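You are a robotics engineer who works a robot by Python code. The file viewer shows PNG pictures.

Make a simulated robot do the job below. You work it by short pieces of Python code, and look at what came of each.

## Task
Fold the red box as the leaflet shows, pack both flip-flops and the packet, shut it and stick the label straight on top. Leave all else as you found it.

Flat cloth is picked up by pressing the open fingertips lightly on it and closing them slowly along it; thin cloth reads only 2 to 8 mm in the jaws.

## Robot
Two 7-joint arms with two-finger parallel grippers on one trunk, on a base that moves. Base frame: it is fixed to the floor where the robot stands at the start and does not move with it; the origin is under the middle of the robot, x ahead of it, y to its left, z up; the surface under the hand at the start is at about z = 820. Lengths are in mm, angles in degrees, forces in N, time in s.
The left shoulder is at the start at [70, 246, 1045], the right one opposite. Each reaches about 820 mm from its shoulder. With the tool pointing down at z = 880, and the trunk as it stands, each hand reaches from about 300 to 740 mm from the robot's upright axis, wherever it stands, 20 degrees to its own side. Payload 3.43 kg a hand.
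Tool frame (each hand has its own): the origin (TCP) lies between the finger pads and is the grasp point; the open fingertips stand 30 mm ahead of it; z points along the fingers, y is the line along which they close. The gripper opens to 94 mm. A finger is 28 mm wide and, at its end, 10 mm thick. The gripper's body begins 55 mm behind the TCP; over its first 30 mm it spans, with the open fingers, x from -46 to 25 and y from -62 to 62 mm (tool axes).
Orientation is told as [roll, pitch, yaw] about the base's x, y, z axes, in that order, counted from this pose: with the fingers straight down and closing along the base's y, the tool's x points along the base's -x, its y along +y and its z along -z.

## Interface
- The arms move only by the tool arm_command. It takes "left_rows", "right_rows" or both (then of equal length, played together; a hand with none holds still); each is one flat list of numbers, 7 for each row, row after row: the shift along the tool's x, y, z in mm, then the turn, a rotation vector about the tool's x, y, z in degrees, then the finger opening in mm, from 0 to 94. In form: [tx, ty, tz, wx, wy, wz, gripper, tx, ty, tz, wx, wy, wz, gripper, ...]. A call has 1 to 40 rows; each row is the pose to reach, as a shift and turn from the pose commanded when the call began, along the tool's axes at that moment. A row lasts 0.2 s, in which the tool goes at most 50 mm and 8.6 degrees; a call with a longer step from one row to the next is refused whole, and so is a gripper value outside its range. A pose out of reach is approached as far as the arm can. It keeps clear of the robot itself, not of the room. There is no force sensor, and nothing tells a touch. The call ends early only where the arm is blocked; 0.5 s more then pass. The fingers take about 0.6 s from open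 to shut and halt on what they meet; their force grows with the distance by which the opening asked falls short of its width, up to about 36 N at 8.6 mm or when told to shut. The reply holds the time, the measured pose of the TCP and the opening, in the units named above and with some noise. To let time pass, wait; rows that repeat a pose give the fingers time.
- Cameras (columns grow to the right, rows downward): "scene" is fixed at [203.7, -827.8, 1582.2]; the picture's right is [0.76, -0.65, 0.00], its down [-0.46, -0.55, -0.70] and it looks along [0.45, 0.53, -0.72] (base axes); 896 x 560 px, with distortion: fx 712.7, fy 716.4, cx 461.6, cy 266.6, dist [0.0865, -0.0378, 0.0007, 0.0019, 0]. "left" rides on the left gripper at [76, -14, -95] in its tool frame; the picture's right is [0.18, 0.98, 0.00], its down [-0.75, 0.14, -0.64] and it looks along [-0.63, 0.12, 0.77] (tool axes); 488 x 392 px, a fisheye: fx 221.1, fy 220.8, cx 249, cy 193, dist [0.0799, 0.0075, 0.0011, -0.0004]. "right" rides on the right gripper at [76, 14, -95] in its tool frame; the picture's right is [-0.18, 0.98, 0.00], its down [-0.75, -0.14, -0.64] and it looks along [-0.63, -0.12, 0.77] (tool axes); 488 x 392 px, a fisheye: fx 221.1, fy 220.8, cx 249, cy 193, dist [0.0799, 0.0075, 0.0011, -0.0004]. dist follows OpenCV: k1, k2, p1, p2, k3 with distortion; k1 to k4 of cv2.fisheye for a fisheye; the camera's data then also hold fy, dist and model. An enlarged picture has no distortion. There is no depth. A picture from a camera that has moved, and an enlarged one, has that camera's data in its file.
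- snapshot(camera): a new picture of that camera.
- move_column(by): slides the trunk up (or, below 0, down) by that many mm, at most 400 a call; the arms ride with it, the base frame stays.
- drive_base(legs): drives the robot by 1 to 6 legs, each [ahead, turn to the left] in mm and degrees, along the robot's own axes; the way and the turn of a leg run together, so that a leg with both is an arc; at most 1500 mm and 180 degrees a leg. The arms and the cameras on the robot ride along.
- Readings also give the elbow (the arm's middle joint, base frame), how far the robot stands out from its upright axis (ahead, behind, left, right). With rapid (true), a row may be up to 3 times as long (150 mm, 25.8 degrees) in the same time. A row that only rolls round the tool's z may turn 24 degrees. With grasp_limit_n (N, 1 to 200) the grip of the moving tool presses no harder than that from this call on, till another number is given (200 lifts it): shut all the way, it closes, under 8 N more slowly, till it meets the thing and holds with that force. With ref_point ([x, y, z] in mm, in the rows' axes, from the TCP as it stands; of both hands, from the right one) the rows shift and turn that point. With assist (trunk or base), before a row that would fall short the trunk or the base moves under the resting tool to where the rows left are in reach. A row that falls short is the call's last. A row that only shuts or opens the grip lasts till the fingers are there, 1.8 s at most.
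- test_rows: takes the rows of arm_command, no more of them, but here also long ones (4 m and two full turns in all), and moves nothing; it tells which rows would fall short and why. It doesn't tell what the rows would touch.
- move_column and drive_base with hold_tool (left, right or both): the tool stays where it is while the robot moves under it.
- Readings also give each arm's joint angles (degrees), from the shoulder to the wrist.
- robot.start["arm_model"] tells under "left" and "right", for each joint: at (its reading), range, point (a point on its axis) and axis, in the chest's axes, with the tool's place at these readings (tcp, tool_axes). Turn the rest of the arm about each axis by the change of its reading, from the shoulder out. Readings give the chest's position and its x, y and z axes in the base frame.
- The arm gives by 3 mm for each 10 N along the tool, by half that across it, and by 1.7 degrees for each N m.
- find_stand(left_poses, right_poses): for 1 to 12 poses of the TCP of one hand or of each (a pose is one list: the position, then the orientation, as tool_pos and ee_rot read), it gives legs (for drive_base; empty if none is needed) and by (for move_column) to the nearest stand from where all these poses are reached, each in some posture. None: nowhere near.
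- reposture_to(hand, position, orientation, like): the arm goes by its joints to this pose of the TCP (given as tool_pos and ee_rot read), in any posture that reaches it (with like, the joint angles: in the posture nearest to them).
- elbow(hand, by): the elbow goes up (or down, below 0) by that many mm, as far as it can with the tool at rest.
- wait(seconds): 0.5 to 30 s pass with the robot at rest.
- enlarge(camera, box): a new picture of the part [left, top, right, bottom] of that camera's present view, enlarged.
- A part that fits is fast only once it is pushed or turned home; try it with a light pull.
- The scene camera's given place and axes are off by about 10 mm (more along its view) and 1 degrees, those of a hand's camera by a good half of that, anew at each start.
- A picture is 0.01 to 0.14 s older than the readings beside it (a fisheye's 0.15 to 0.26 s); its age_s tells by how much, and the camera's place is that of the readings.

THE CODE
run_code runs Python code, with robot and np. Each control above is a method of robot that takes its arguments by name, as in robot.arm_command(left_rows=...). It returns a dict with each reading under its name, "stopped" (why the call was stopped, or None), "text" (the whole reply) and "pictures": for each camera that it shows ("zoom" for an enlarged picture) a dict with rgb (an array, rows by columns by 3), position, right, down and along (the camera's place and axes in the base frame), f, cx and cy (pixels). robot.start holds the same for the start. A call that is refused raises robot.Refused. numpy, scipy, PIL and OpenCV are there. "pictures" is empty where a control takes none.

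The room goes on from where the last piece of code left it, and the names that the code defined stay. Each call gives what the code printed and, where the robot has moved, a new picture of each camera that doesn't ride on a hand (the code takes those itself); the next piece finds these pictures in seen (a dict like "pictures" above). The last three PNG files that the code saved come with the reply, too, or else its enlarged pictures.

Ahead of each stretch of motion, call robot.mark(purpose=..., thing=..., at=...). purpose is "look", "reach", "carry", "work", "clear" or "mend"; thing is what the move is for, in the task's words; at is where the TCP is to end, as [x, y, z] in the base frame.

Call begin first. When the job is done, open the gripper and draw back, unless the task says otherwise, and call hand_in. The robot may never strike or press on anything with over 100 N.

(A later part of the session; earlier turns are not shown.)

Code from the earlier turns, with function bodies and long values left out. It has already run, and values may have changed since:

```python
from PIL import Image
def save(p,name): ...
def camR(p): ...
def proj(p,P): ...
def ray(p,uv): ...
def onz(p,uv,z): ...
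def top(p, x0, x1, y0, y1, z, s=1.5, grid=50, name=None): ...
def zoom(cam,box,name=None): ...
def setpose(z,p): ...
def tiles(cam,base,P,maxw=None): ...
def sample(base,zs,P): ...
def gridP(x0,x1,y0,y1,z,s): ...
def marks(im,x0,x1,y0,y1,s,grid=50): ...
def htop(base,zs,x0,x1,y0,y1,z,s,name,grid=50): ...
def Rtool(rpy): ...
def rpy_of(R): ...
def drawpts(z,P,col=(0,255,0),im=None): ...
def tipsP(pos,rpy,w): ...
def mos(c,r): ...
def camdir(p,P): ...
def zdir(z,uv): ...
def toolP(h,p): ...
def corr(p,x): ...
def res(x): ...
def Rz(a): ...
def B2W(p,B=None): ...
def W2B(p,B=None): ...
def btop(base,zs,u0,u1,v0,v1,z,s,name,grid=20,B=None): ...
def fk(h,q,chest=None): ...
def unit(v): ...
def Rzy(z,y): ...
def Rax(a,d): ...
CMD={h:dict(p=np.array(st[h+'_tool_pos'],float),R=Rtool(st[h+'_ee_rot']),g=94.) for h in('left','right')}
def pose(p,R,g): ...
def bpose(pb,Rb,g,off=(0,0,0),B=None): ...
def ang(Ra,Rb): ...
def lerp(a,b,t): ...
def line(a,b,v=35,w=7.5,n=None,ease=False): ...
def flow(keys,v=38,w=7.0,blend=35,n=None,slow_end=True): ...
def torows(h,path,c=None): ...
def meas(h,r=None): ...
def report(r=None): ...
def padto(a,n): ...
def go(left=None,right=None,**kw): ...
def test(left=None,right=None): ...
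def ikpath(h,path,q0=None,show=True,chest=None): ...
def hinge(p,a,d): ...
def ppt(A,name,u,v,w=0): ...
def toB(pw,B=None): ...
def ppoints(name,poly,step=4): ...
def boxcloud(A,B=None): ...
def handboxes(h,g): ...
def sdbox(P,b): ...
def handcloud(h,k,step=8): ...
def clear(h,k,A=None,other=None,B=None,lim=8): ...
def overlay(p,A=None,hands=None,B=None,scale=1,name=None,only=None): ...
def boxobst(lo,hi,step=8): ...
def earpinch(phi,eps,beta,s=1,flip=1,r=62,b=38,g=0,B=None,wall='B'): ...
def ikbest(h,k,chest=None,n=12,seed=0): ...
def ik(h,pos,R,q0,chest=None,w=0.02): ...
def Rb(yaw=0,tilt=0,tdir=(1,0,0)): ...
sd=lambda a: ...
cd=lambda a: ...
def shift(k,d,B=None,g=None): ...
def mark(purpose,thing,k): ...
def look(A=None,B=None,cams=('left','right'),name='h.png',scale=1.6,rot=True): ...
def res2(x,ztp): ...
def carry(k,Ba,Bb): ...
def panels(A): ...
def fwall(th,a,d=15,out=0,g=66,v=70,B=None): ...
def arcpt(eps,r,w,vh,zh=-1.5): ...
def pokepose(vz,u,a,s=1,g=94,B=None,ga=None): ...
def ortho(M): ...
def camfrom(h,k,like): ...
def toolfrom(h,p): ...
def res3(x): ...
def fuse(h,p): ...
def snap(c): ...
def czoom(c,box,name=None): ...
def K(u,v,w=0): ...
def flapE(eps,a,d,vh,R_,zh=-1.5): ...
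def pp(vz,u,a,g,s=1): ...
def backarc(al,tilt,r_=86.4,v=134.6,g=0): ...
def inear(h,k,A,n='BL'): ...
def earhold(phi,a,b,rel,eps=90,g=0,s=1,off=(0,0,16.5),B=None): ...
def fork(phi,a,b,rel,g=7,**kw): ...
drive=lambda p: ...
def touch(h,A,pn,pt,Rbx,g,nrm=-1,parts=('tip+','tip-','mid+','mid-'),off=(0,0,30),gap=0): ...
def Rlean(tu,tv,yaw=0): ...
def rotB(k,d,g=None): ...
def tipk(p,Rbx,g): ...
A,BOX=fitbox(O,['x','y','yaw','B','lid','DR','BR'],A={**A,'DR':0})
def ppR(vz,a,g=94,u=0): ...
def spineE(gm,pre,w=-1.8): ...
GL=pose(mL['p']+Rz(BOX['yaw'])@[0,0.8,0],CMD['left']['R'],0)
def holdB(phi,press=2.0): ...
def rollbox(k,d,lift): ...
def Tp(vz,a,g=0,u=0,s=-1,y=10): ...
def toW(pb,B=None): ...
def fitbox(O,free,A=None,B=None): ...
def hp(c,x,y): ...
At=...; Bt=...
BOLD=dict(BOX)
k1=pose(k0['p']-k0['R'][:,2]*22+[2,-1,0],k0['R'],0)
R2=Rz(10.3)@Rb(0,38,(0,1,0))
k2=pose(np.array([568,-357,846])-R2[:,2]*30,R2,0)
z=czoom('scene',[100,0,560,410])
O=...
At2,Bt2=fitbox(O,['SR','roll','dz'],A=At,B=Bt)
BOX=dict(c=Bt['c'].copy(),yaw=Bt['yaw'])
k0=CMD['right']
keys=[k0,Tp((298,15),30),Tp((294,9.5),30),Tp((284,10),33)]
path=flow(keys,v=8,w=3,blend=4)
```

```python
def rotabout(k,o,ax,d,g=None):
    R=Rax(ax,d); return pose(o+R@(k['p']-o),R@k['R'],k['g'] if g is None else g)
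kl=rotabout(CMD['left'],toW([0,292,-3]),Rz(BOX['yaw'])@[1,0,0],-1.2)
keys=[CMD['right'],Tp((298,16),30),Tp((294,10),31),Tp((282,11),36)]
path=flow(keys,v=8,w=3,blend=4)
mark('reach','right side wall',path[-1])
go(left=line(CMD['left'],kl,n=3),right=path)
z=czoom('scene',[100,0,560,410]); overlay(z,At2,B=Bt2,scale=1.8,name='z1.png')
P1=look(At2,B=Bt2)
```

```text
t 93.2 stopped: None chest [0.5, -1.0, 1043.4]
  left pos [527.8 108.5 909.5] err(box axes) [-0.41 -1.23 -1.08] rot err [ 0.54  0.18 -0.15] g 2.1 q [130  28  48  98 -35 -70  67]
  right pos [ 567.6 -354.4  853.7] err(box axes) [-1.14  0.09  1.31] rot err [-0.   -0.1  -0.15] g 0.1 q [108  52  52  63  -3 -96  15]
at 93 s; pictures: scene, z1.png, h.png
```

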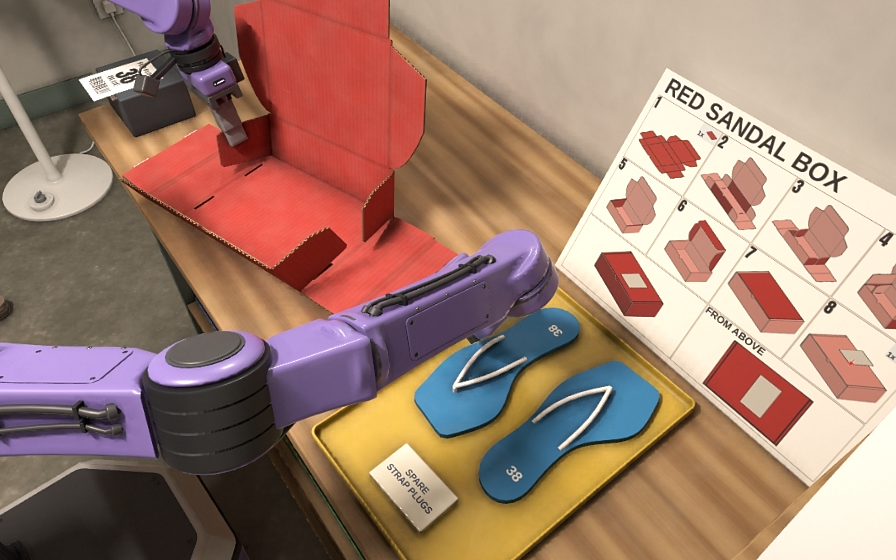

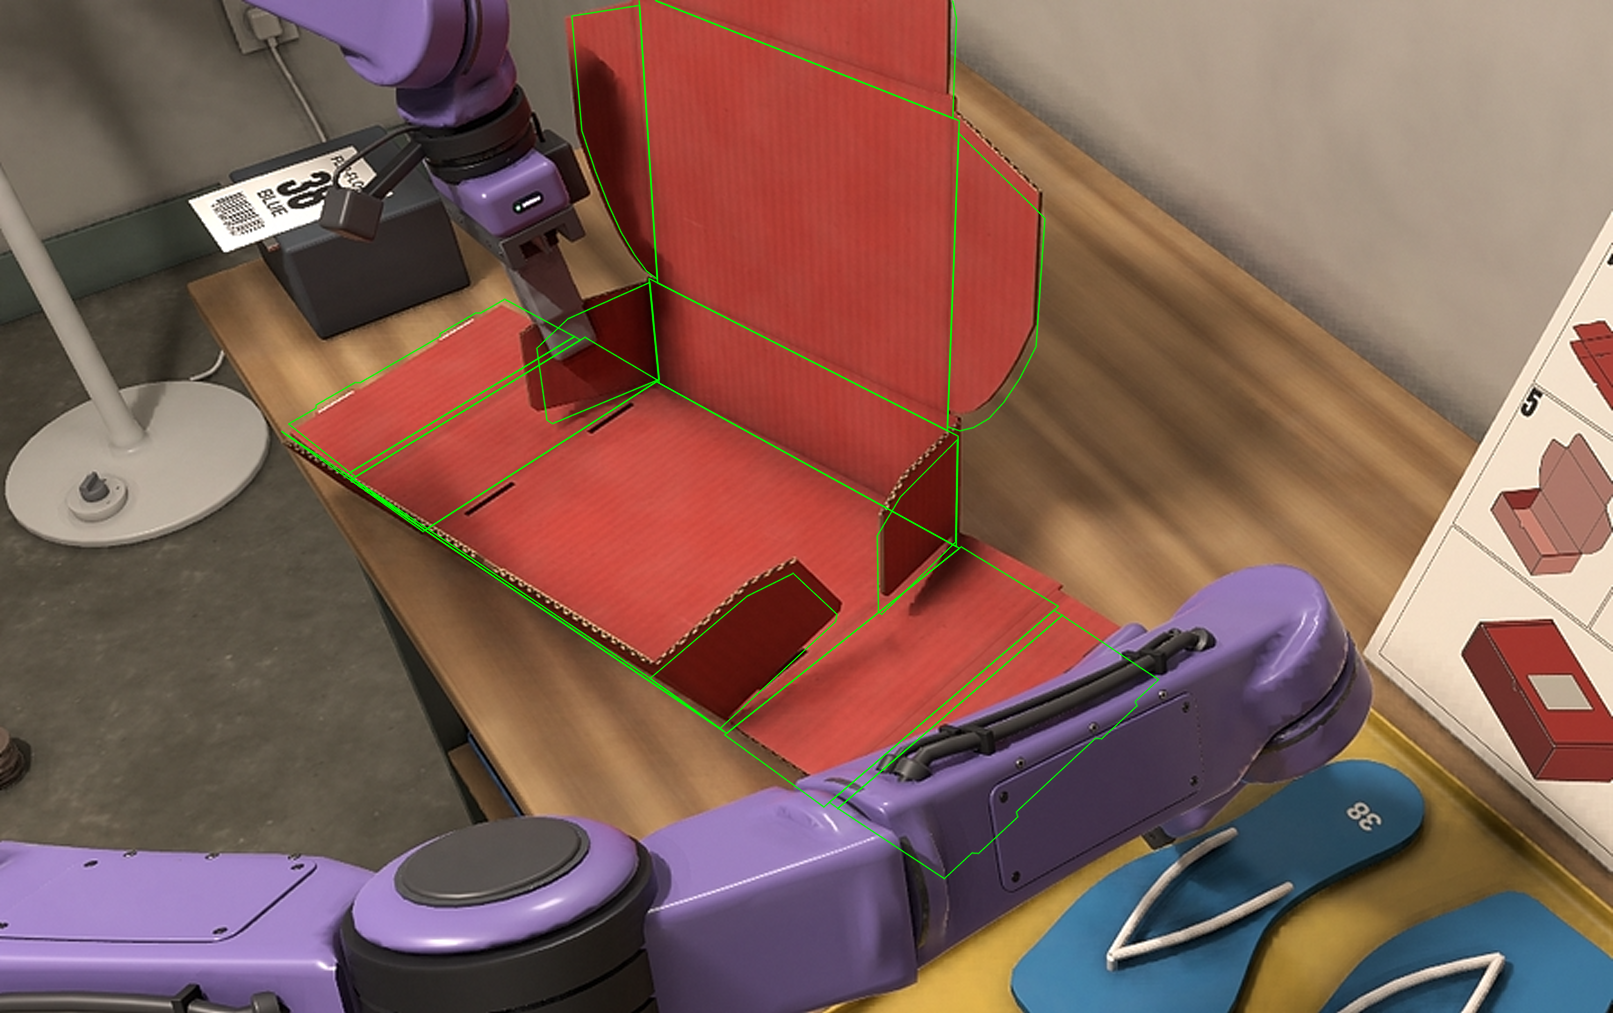

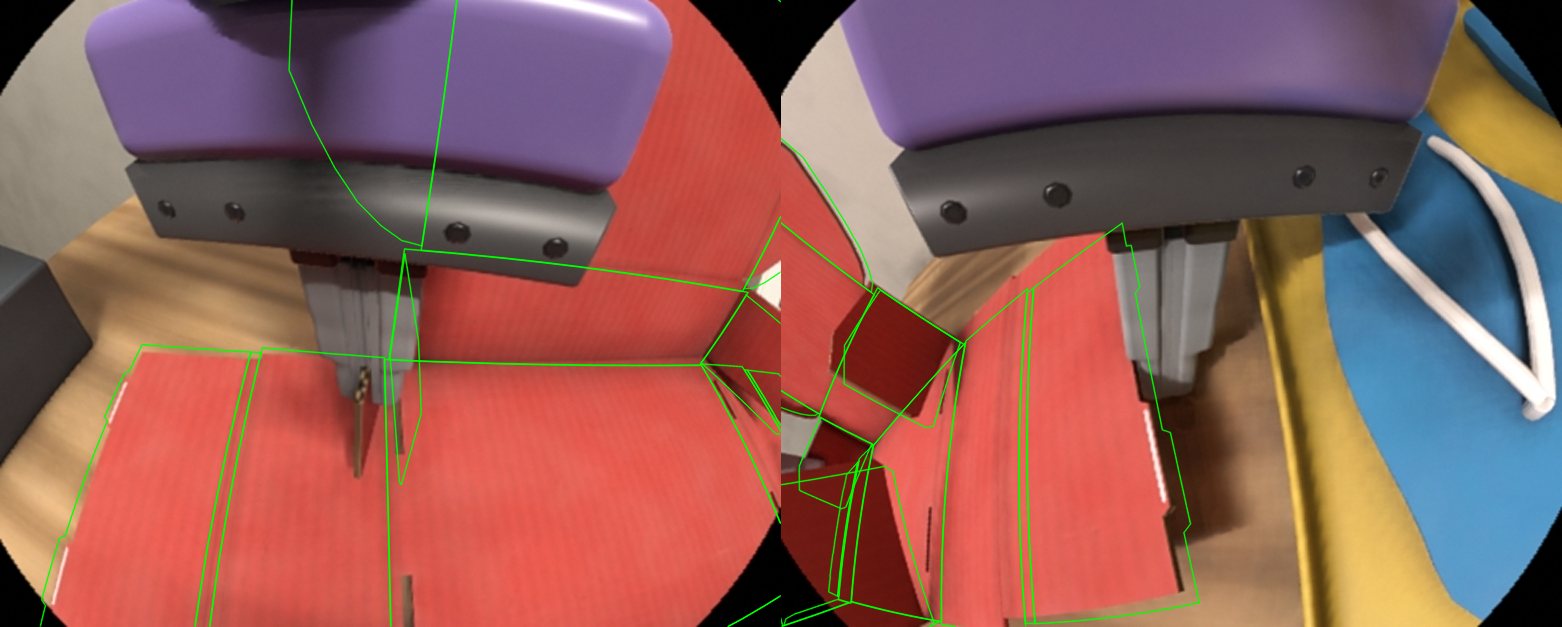

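```python
O=[(*hp('right',1180,592),'IR',K(-86.5,-294.5)),(*hp('right',1166,502),'IR',K(-64,-297.3)),(*hp('right',1148,407),'IR',K(-34,-297.3)),(*hp('right',1013,276),'SR',K(93.5,-215)),
(z,1.8,(1061,586),'SR',K(93.5,-215)),(z,1.8,(795,559),'FR',K(-149.5,-223.5)),(z,1.8,(1041,193),'DR',K(318,-193.5)),(z,1.8,(652,662),'F',K(-167,-136)),
(z,1.8,(568,16),'DL',K(318,193.5)),(z,1.8,(505,305),'IL',K(86.5,294.5)),(*hp('left',142,352),'IL',K(86.5,294.5)),(*hp('left',385,360),'SL',K(93.5,138.7)),(z,1.8,(522,334),'BL',K(149.5,223.5)),(z,1.8,(531,409),'BL',K(96,223))]
At3,Bt3=fitbox(O,['x','y','yaw','SR','SL','roll','pitch','dz','B','BL','F'],A=At2,B=Bt2)
def Tpanel(A,pn,B=None):
    T=panels(A)[pn][0]; o=toW(T[:3,3],B); R=np.array([toW(T[:3,3]+T[:3,i],B)-o for i in range(3)]).T
    return o,R
def relto(k,A,pn,B=None):
    o,R=Tpanel(A,pn,B); return pose(R.T@(k['p']-o),R.T@k['R'],k['g'])
def fromrel(r,A,pn,B=None):
    o,R=Tpanel(A,pn,B); return pose(o+R@r['p'],R@r['R'],r['g'])
HG0=relto(GL,dict(A,B=91.6,BL=84.6),'BL',BOLD); HG1=relto(meas('left'),At3,'BL',Bt3)
print(HG0,HG1)
print(toW(ppt(At3,'IR',0,-292,-3),Bt3))
overlay(z,At3,B=Bt3,scale=1.8,name='z1.png')
P1=look(At3,B=Bt3)
```

```text
{'x': 515.0, 'y': -52.4, 'yaw': 11.0, 'SR': -3.5, 'SL': 2.8, 'roll': -4.7, 'pitch': -1.3, 'dz': 16.6, 'B': 77.5, 'BL': 76.9, 'F': 67.2} res [0.9  0.66 0.49 0.53 1.15 0.53 1.05 0.69 0.42 0.93 0.95 1.37 1.6  1.19]
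{'p': array([160.7 , 197.32,   1.82]), 'R': array([[-0.26, -0.  , -0.97],
       [ 0.97,  0.  , -0.26],
       [ 0.  , -1.  ,  0.  ]]), 'g': 0.0} {'p': array([160.77, 198.6 ,  -0.32]), 'R': array([[-0.27, -0.01, -0.96],
       [ 0.96,  0.  , -0.27],
       [ 0.01, -1.  ,  0.01]]), 'g': 2.1}
[ 570.96 -338.57  851.37]
at 93 s; pictures: z1.png, h.png
```

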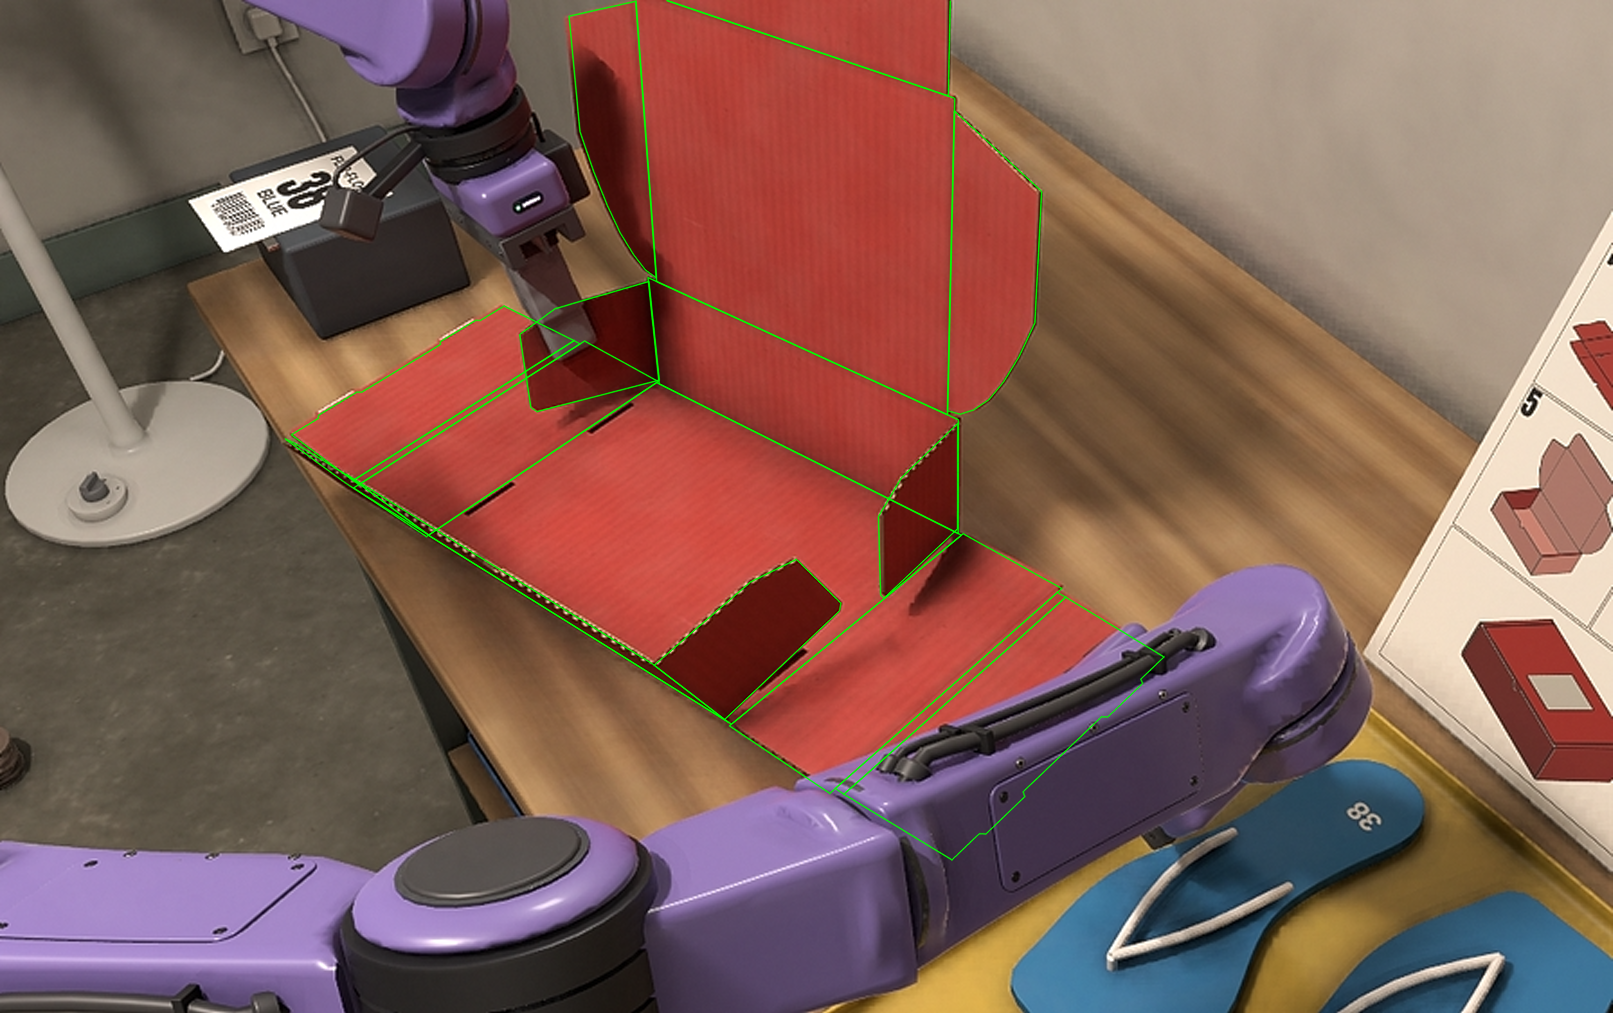

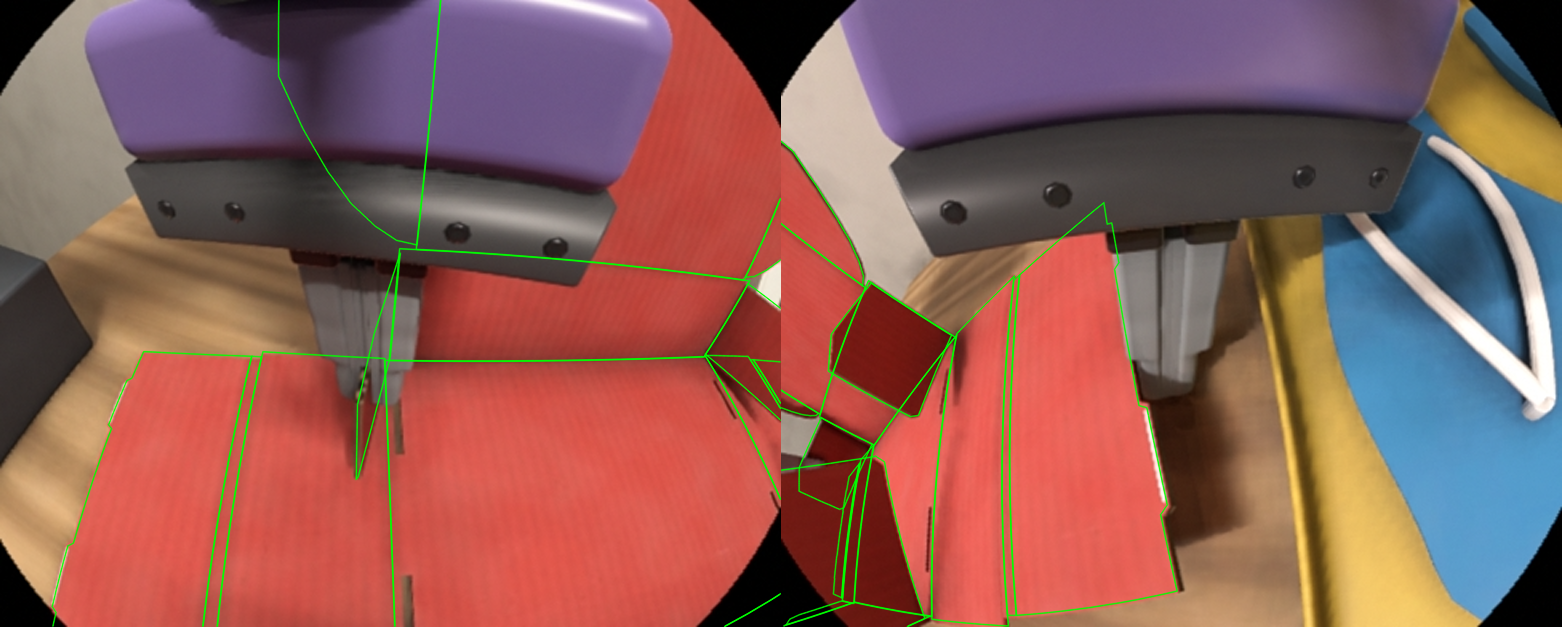

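```python
BOX=dict(c=np.array([515.0,-52.6]),yaw=11.0)
A=dict(At3,SL=0,SR=0,B=77,BL=77,F=67)
HG=pose(HG1['p'],HG1['R'],0)
def holdE(phi,press=5,roll=1.5,bl=77):
    k=fromrel(HG,dict(A,B=phi,BL=bl),'BL')
    k=rotabout(k,toW([0,134,0]),Rz(BOX['yaw'])@[1,0,0],roll)
    return shift(k,(0,0,-press))
def wallpt(th,r,P=0,I=0,s=-1,w=-3):
    n='R' if s<0 else 'L'
    p=ppt(dict(A,**{'S'+n:th,'P'+n:P,'I'+n:I}),'I'+n,0,s*(137.5+r),w); return np.array([abs(p[1]),p[2]])
def R4pose(th,u=5,s=-1):
    t=np.interp(th,[9,26],[36,48]); g=np.interp(th,[56,86],[0,56])
    if th<=90-t:
        so=np.interp(th,[9,20,42],[16,17,19]); C=wallpt(th,154.5,s=s)+so*np.array([-sd(t),-cd(t)])
    else: C=wallpt(th,np.interp(th,[42,56,86],[135.5,135.5,120]),s=s)
    return Tp(C,t,g,u,s)
ths=[9,13,18,24,30,36,42,49,56,63,70,76,82,86,89]
RP=[R4pose(t,u=np.interp(t,[9,18],[0,3])) for t in ths]
print(CMD['right']['p'])
for t,k in zip(ths,RP): print(t,k['p'],k['g'],clear('right',k,dict(A,SR=t),lim=6))
print(CMD['left']['p'],holdE(77)['p'],clear('left',holdE(77),A))
LP=line(CMD['left'],holdE(77),n=4)
RP0=line(CMD['right'],RP[0],n=3)
test(left=LP,right=RP0+RP[1:])
```

```text
[ 568.74 -354.29  852.39]
9 [ 573.56 -353.85  849.65] 0.0 [(-0.7, 'tip-', 'table'), (-0.2, 'tip+', 'IR'), (5.2, 'tip+', 'table')]
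13 [ 574.52 -351.8   859.18] 0.0 [(-0.1, 'tip+', 'IR')]
18 [ 575.5  -348.12  870.89] 0.0 [(0.1, 'tip+', 'IR'), (6.0, 'mid+', 'IR')]
24 [ 574.41 -342.51  884.51] 0.0 [(0.2, 'tip+', 'IR'), (5.7, 'mid+', 'IR')]
30 [ 572.99 -335.21  898.3 ] 0.0 [(0.2, 'tip+', 'IR'), (5.3, 'mid+', 'IR')]
36 [ 571.28 -326.42  911.67] 0.0 [(0.3, 'tip+', 'IR'), (5.0, 'mid+', 'IR')]
42 [ 569.31 -316.28  924.07] 0.0 [(0.3, 'tip+', 'IR'), (4.6, 'mid+', 'IR')]
49 [ 567.11 -304.95  935.92] 0.0 [(0.5, 'tip+', 'IR'), (4.9, 'mid+', 'IR')]
56 [ 564.65 -292.28  946.28] 0.0 [(0.6, 'tip+', 'IR'), (5.6, 'mid+', 'IR')]
63 [ 562.48 -281.15  946.92] 13.066666666666666 [(0.6, 'tip+', 'IR'), (4.7, 'mid+', 'IR')]
70 [ 560.29 -269.88  945.42] 26.133333333333333 [(0.5, 'tip+', 'IR')]
76 [ 558.43 -260.31  942.47] 37.333333333333336 [(0.2, 'tip+', 'IR')]
82 [ 556.62 -251.    938.05] 48.53333333333333 [(0.4, 'tip+', 'IR')]
86 [ 555.46 -245.02  934.31] 56.0 [(0.7, 'tip+', 'IR')]
89 [ 554.26 -238.87  934.74] 56.0 [(0.7, 'tip+', 'IR')]
[527.98 109.78 910.58] [532.05 100.43 900.2 ] [(-4.4, 'mid+', 'BL'), (-4.3, 'tip+', 'BL'), (1.0, 'tip-', 'BL'), (1.4, 'mid-', 'BL')]
every row is in reach
at 93 s; pictures: scene
```

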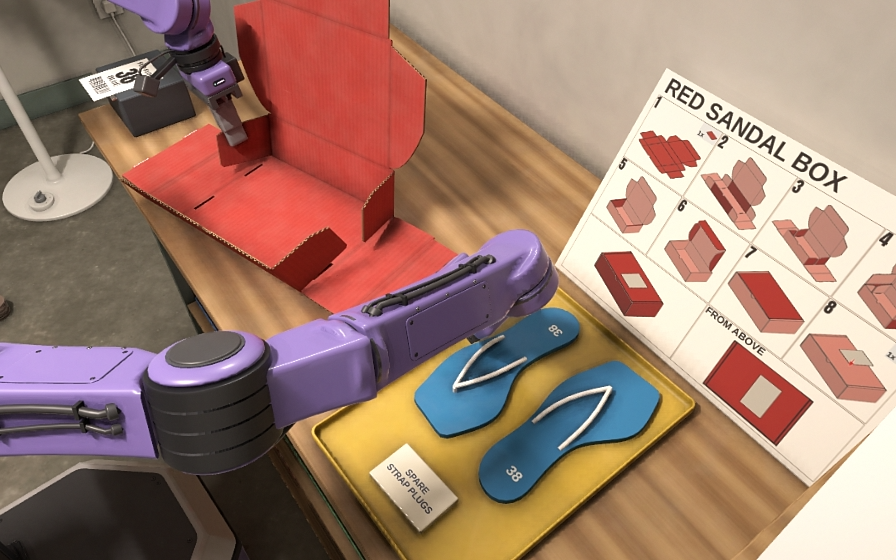

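```python
ths=[15,19,24,30,36,42,49,56,63,70,76,82,86,88.5]
RP=line(CMD['right'],R4pose(11.5,u=1),n=4)+[R4pose(t,u=np.interp(t,[9,18],[0,3])) for t in ths]
LP=line(CMD['left'],holdE(77),n=4,ease=True)
mark('work','right side wall',RP[-1])
go(left=LP,right=RP)
A['SR']=88; A['FR']=88; A['BR']=88
z=czoom('scene',[100,0,560,410]); overlay(z,A,scale=1.8,name='z1.png')
P1=look(A)
```

```text
t 97.3 stopped: None chest [-0.7, 0.4, 1043.3]
  left pos [532.3 100.3 905.3] err(box axes) [ 0.23 -0.18  5.1 ] rot err [-0.9  -0.22  0.42] g 2.1 q [129  22  48  92 -31 -75  70]
  right pos [ 553.7 -239.2  935.2] err(box axes) [-0.62  0.83  0.51] rot err [ 0.2 -0.1  0. ] g 55.9 q [114  52  56  76   5 -93  25]
at 97 s; pictures: scene, z1.png, h.png
```

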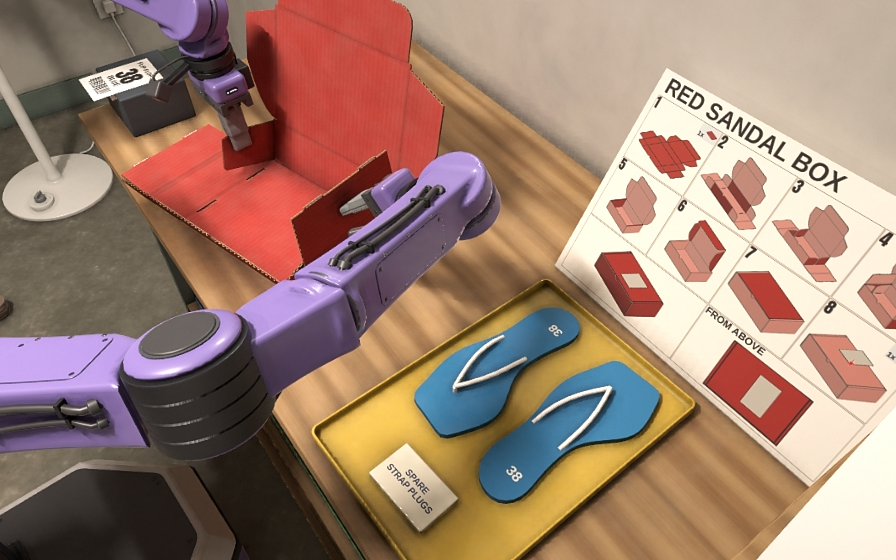

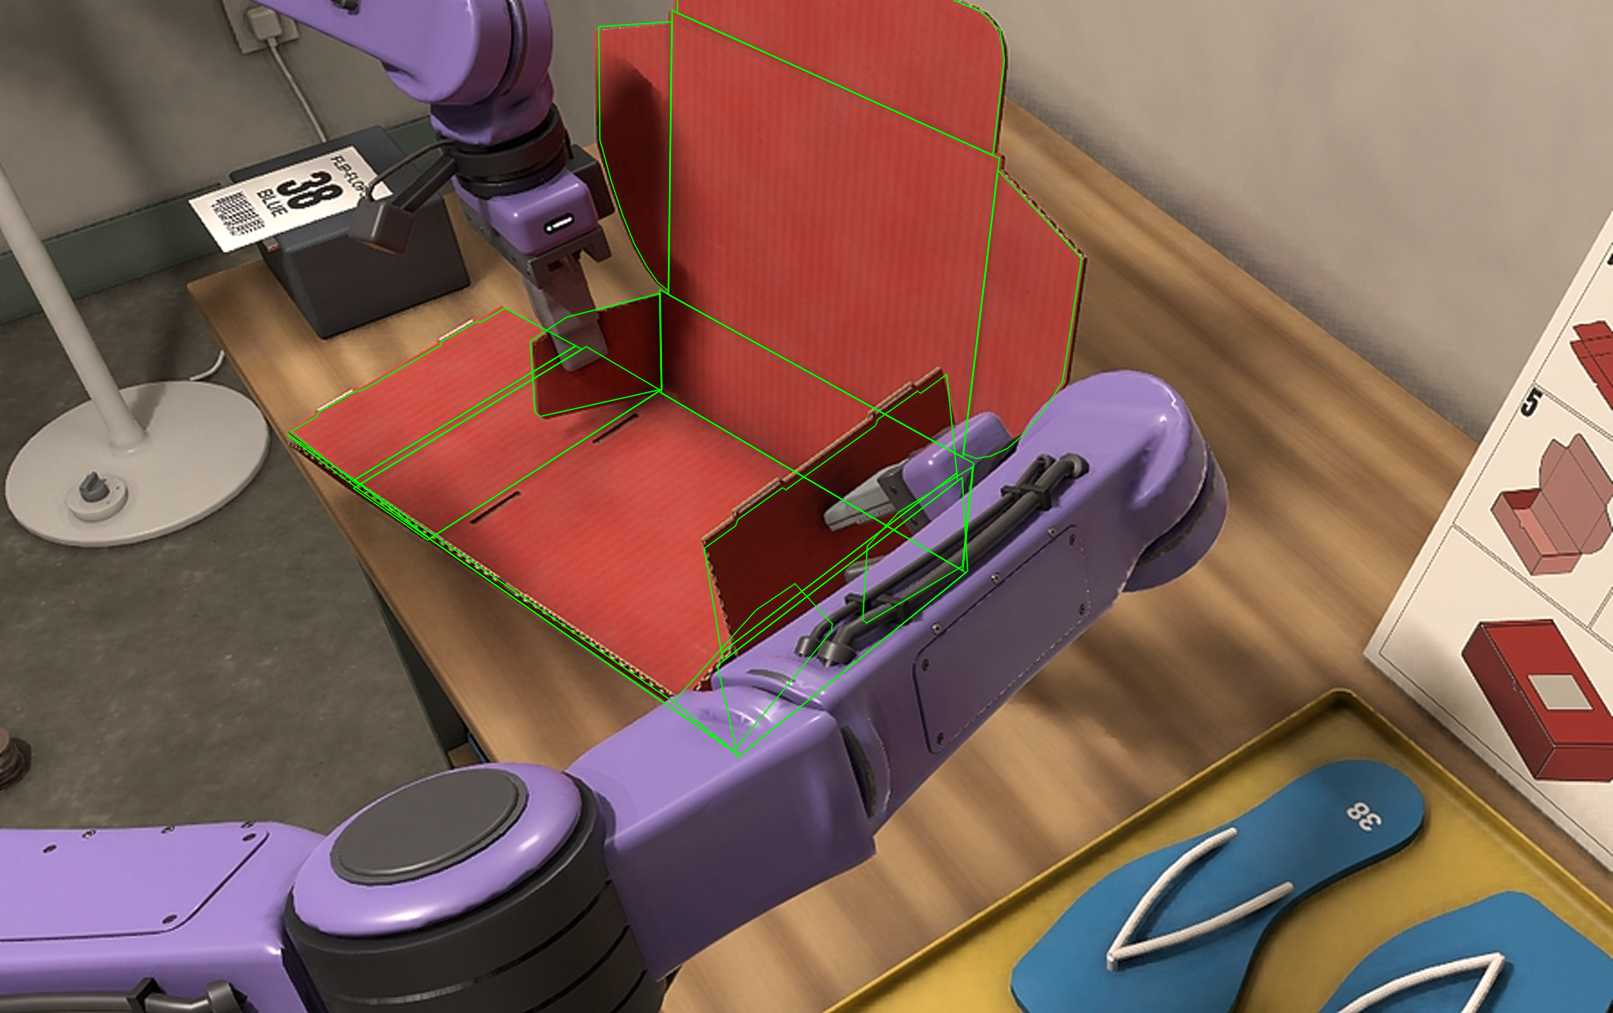

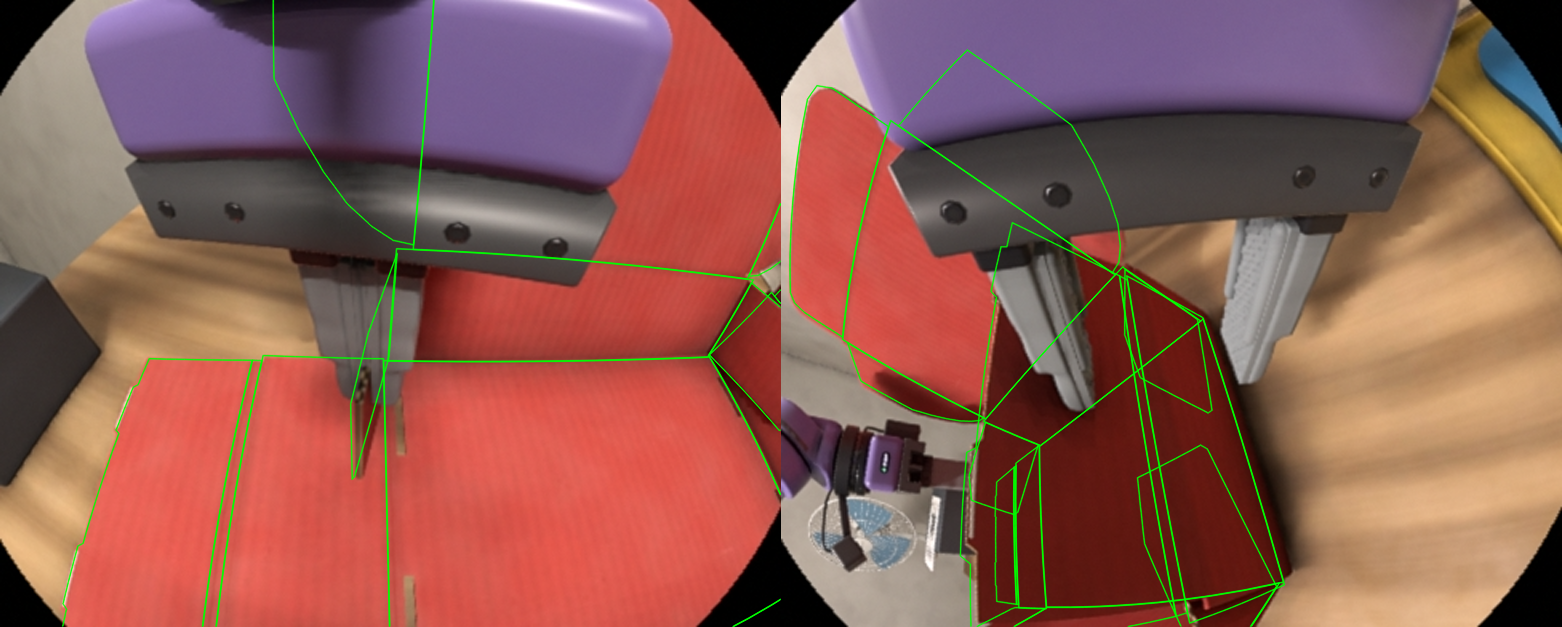

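```python
zl=czoom('left',[0,0,120,260],None) if False else None
p=snap('left'); im=overlay(p,None,scale=3.0); Image.fromarray(im[::-1,::-1][400:,900:]).save('l.png')
p=snap('right'); im=overlay(p,None,scale=3.0); im=np.clip((im/255.)**0.55*255,0,255).astype(np.uint8); Image.fromarray(im[::-1,::-1][300:,200:1100]).save('r.png')
z2=czoom('scene',[260,130,420,300]); overlay(z2,A,scale=1.0,name='z2.png',only=['SR','PR','IR','F','floor'])
```

```text
at 97 s; pictures: l.png, r.png, z2.png
```

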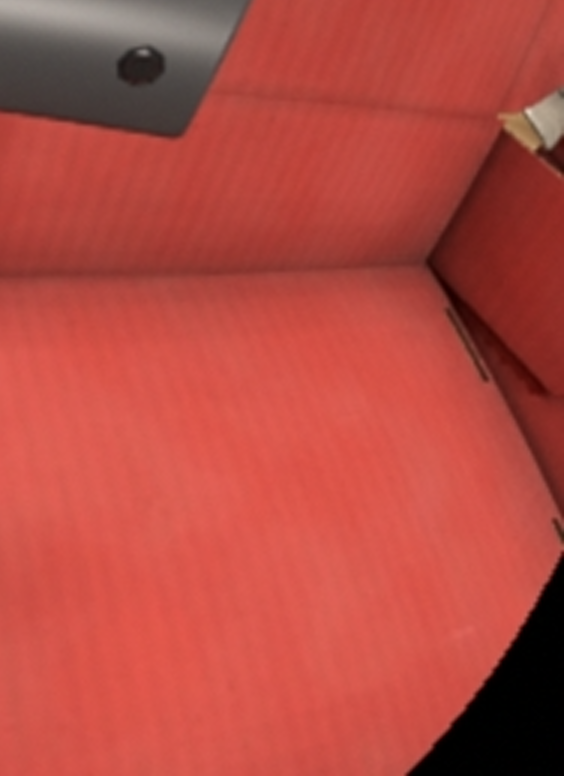

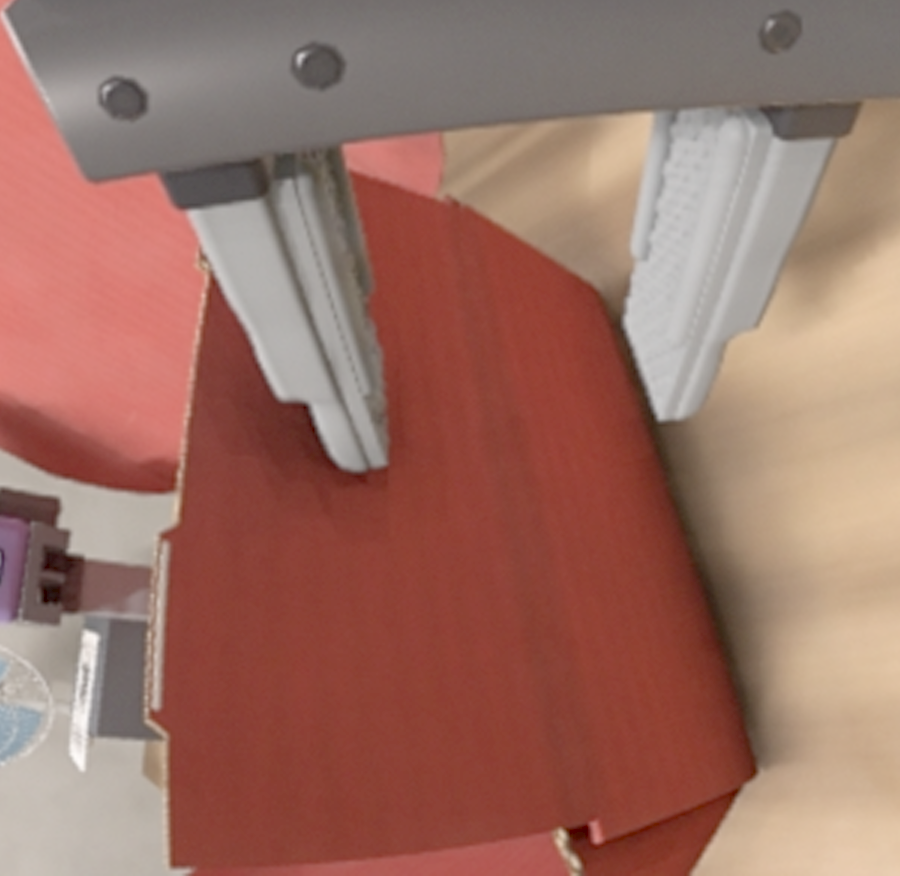

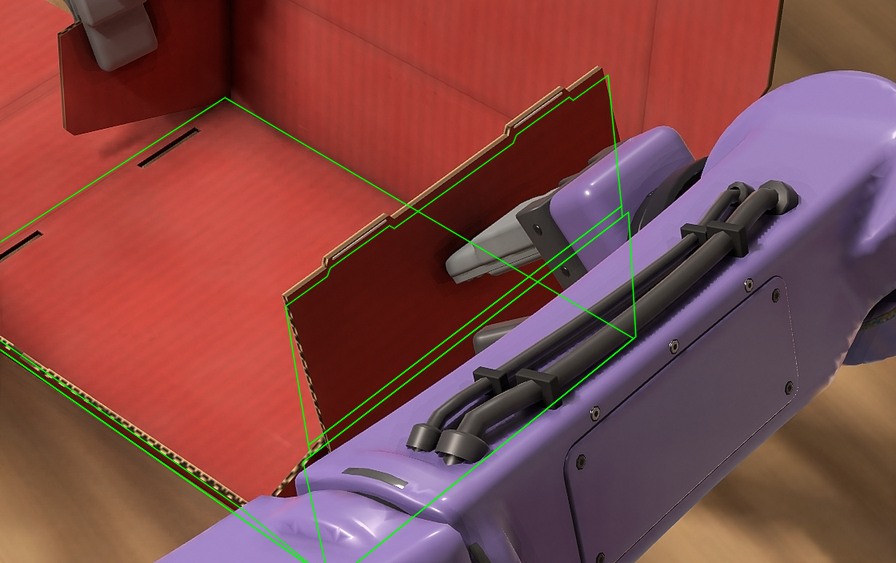

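```python
print(ppt(dict(A,SR=90,PR=90,IR=90),'SR',0,-213,-3),ppt(dict(A,SR=90,PR=90,IR=90),'IR',0,-292,-3),ppt(dict(A,SR=90,PR=90,IR=90),'IR',0,-295,0),ppt(dict(A,SR=90,PR=90,IR=90),'PR',0,-216,-3))
def R5A(psi,s=-1,th=90):
    n='R' if s<0 else 'L'; P=np.interp(psi,[0,20,120,180],[0,15,68,90])
    return {'S'+n:th,'P'+n:P,'I'+n:psi-P}
def R5pose(psi,u=3,s=-1,vo=140.0,th=90):
    a=R5A(psi,s,th); n='R' if s<0 else 'L'
    t=np.interp(psi,[0,60,90,120,150,170,180],[48,30,20,15,8,3,0])
    if 90-psi>=t:
        r=np.interp(psi,[0,40,60],[38,38,42]); C=wallpt(th,81.9+r,a['P'+n],a['I'+n],s); y=10
        g=np.interp(psi,[0,60],[56,54])
    else:
        r=np.interp(psi,[60,90,120],[32,40,45]); C=wallpt(th,81.9+r,a['P'+n],a['I'+n],s); y=0
        g=(vo+np.interp(psi,[60,90,105],[11,3,0])-C[0])/cd(t)
    return Tp(C,t,g,u,s,y)
A5=dict(A,B=87,F=80,FR=90,BR=90)
for psi in [0,10,20,30,40,50,59,61,70,80,90,100,110,120,130,140,150,160,170,175,180]:
    k=R5pose(psi); print(psi,toB(k['p']),round(k['g'],1),clear('right',k,dict(A5,**R5A(psi)),other=holdE(87),lim=5))
print(toB(CMD['right']['p']))
```

```text
[   0.   -140.52   75.48] [   0.   -128.27    3.07] [   0.   -131.27    0.07] [   0.   -134.69   78.65]
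0 [   3.   -188.24  111.71] 56.0 [(0.7, 'tip+', 'IR')]
10 [   3.   -181.03  114.23] 55.7 [(0.7, 'tip+', 'IR')]
20 [   3.   -173.8   115.49] 55.3 [(0.7, 'tip+', 'IR')]
30 [   3.   -166.98  115.62] 55.0 [(0.7, 'tip+', 'IR')]
40 [   3.   -160.54  114.63] 54.7 [(0.7, 'tip+', 'IR')]
50 [   3.   -153.12  113.93] 54.3 [(0.3, 'tip+', 'IR')]
59 [   3.   -146.71  112.04] 54.0 [(0.2, 'tip+', 'IR')]
61 [   3.   -143.73  112.54] 50.3 [(0.2, 'tip+', 'IR')]
70 [   3.   -138.56  110.14] 52.0 [(0.3, 'tip+', 'IR')]
80 [   3.   -133.09  106.36] 53.3 [(0.6, 'tip+', 'IR')]
90 [   3.   -128.07  101.51] 53.6 [(0.3, 'tip+', 'IR'), (2.7, 'tip-', 'SR')]
100 [   3.   -125.3    94.89] 53.0 [(0.8, 'tip+', 'IR'), (1.1, 'tip-', 'SR'), (3.9, 'tip-', 'BR'), (4.2, 'tip-', 'FR')]
110 [   3.   -123.73   87.81] 51.9 [(-0.3, 'tip-', 'SR'), (0.2, 'tip+', 'IR'), (2.9, 'tip-', 'BR'), (2.9, 'tip-', 'FR')]
120 [   3.   -123.4    80.55] 50.4 [(0.3, 'tip-', 'SR'), (0.9, 'tip+', 'IR'), (2.9, 'tip-', 'BR'), (2.9, 'tip-', 'FR')]
130 [   3.   -124.18   75.24] 45.9 [(0.2, 'tip-', 'SR'), (0.9, 'tip+', 'IR'), (2.9, 'tip-', 'BR'), (2.9, 'tip-', 'FR')]
140 [   3.   -125.51   70.6 ] 40.4 [(0.1, 'tip-', 'SR'), (0.8, 'tip+', 'IR'), (2.9, 'tip-', 'FR'), (3.0, 'tip-', 'BR'), (4.4, 'mid-', 'SR')]
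150 [   3.   -127.33   66.73] 34.0 [(-0.2, 'tip-', 'SR'), (0.7, 'tip+', 'IR'), (2.9, 'tip-', 'BR'), (2.9, 'tip-', 'FR'), (3.2, 'mid-', 'SR')]
160 [   3.   -129.44   63.77] 27.0 [(-0.0, 'tip-', 'SR'), (0.6, 'tip+', 'IR'), (2.3, 'mid-', 'SR'), (2.9, 'tip-', 'BR'), (2.9, 'tip-', 'FR')]
170 [   3.   -131.83   61.72] 19.5 [(-0.3, 'tip-', 'SR'), (0.4, 'tip+', 'IR'), (1.1, 'mid-', 'SR'), (2.9, 'tip-', 'BR'), (2.9, 'tip-', 'FR'), (3.3, 'mid+', 'IR'), (3.4, 'mid-', 'PR'), (4.2, 'mid-', 'BR'), (4.2, 'mid-', 'FR')]
175 [   3.   -132.97   61.09] 15.6 [(-0.3, 'tip-', 'SR'), (0.3, 'mid-', 'SR'), (0.3, 'tip+', 'IR'), (1.8, 'mid+', 'IR'), (2.2, 'mid-', 'PR'), (2.9, 'tip-', 'BR'), (2.9, 'tip-', 'FR'), (3.5, 'mid-', 'BR'), (3.5, 'mid-', 'FR'), (4.3, 'mid+', 'PR')]
180 [   3.   -134.14   60.67] 11.7 [(-0.3, 'mid-', 'SR'), (-0.3, 'tip-', 'SR'), (0.2, 'mid+', 'IR'), (0.2, 'tip+', 'IR'), (1.1, 'mid-', 'PR'), (1.6, 'mid+', 'PR'), (2.9, 'mid-', 'BR'), (2.9, 'mid-', 'FR'), (2.9, 'tip-', 'BR'), (2.9, 'tip-', 'FR')]
[   3.   -191.38  111.69]
at 97 s; pictures: none, as the robot has not moved
```

```python
RP=[R5pose(p) for p in [0,6,14,23,33,43,53,63,73,83,93,102,110]]
for k,p in zip(RP,[0,6,14,23,33,43,53]):
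    g=np.interp(p,[0,60],[56,51]); k['p']=k['p']+k['R'][:,1]*(k['g']-g)/2; k['g']=g
LP=[holdE(b,press=6,roll=r) for b,r in[(79,2),(82,2.5),(85,2.5),(86.5,2.5)]]
mark('work','right inner wall',RP[-1])
go(left=LP,right=RP)
A.update(R5A(110)); A.update(B=86.5,F=83,FR=90,BR=90)
z=czoom('scene',[100,0,560,410]); overlay(z,A,scale=1.8,name='z1.png')
P1=look(A)
```

```text
t 100.3 stopped: None chest [-1.3, -0.2, 1044.9]
  left pos [522.2  95.  895.3] err(box axes) [ 2.18 -2.39  4.47] rot err [-1.14 -0.62  0.76] g 2.1 q [134  21  44 102 -45 -64  77]
  right pos [ 542.6 -175.   916.8] err(box axes) [ 0.74 -1.69  5.99] rot err [ 0.03 -0.2   0.  ] g 52.6 q [126  38  48  89 -22 -80  44]
at 100 s; pictures: scene, z1.png, h.png
```

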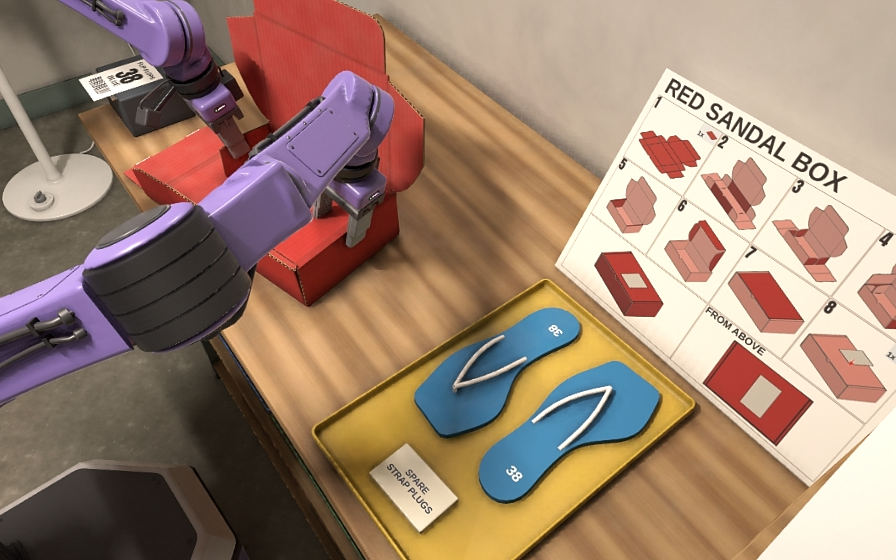

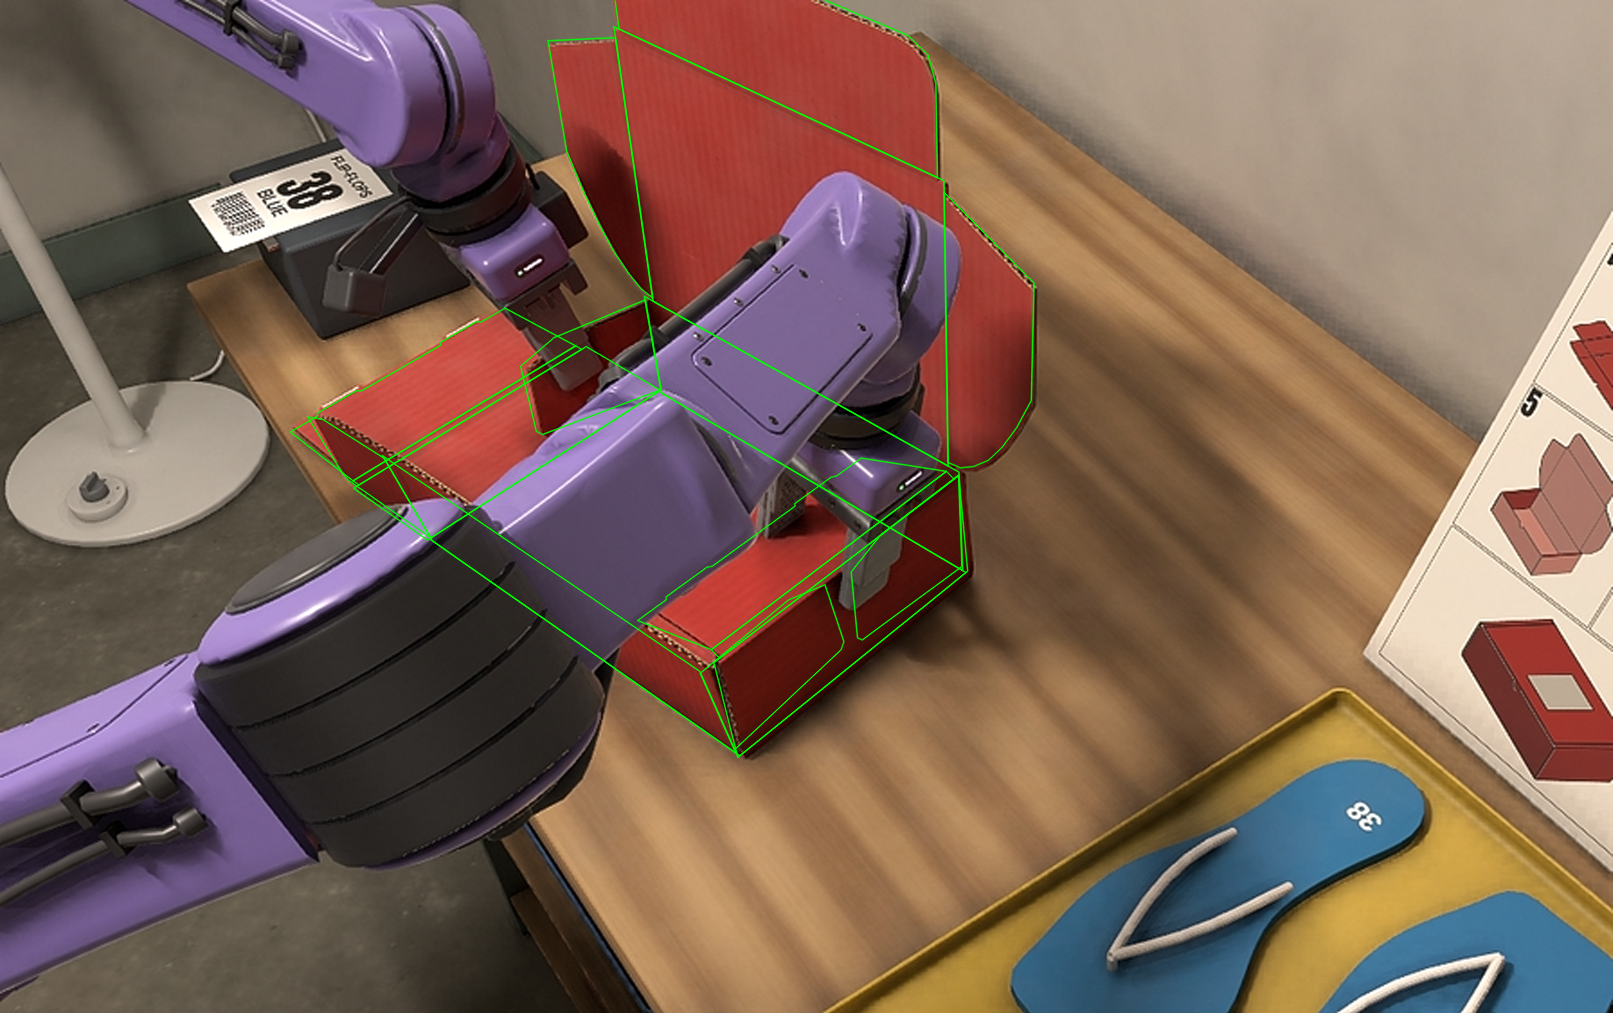

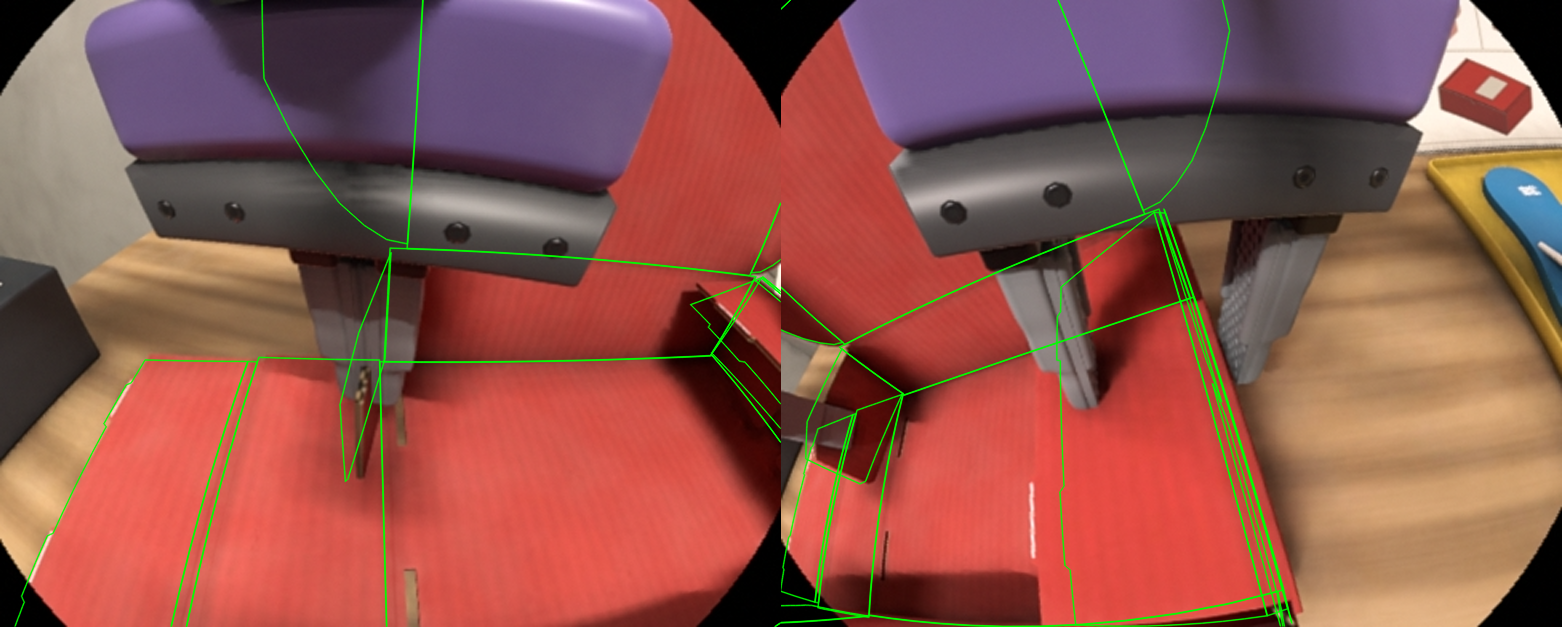

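```python
z2=czoom('scene',[260,170,420,320]); overlay(z2,None,scale=1.5,name='z2.png')
p=snap('right'); im=overlay(p,None,scale=3.0); Image.fromarray(im[::-1,::-1][300:,200:1100]).save('r.png')
O=[(*hp('right',1034,557),'IR',K(-64,-297.3,-3)),(*hp('right',1031,484),'IR',K(-34,-297.3,-3)),(*hp('left',698,285),'IR',K(86.5,-294.5,-3)),(*hp('right',1302,612),'SR',K(-93.5,-215,-3)),(z,1.8,(748,757),'SR',K(-93.5,-138.7,-3)),(z,1.8,(973,574),'SR',K(93.5,-138.7,-3)),(z,1.8,(505,308),'IL',K(86.5,294.5)),(*hp('left',147,360),'IL',K(86.5,294.5))]
a,b=fitbox(O,['x','y','yaw','SR','PR'],A=A)
```

```text
{'x': 516.4, 'y': -54.1, 'yaw': 11.2, 'SR': 91.2, 'PR': 52.2} res [1.52 0.97 1.4  0.26 1.69 1.4  0.48 0.55]
at 100 s; pictures: z2.png, r.png
```

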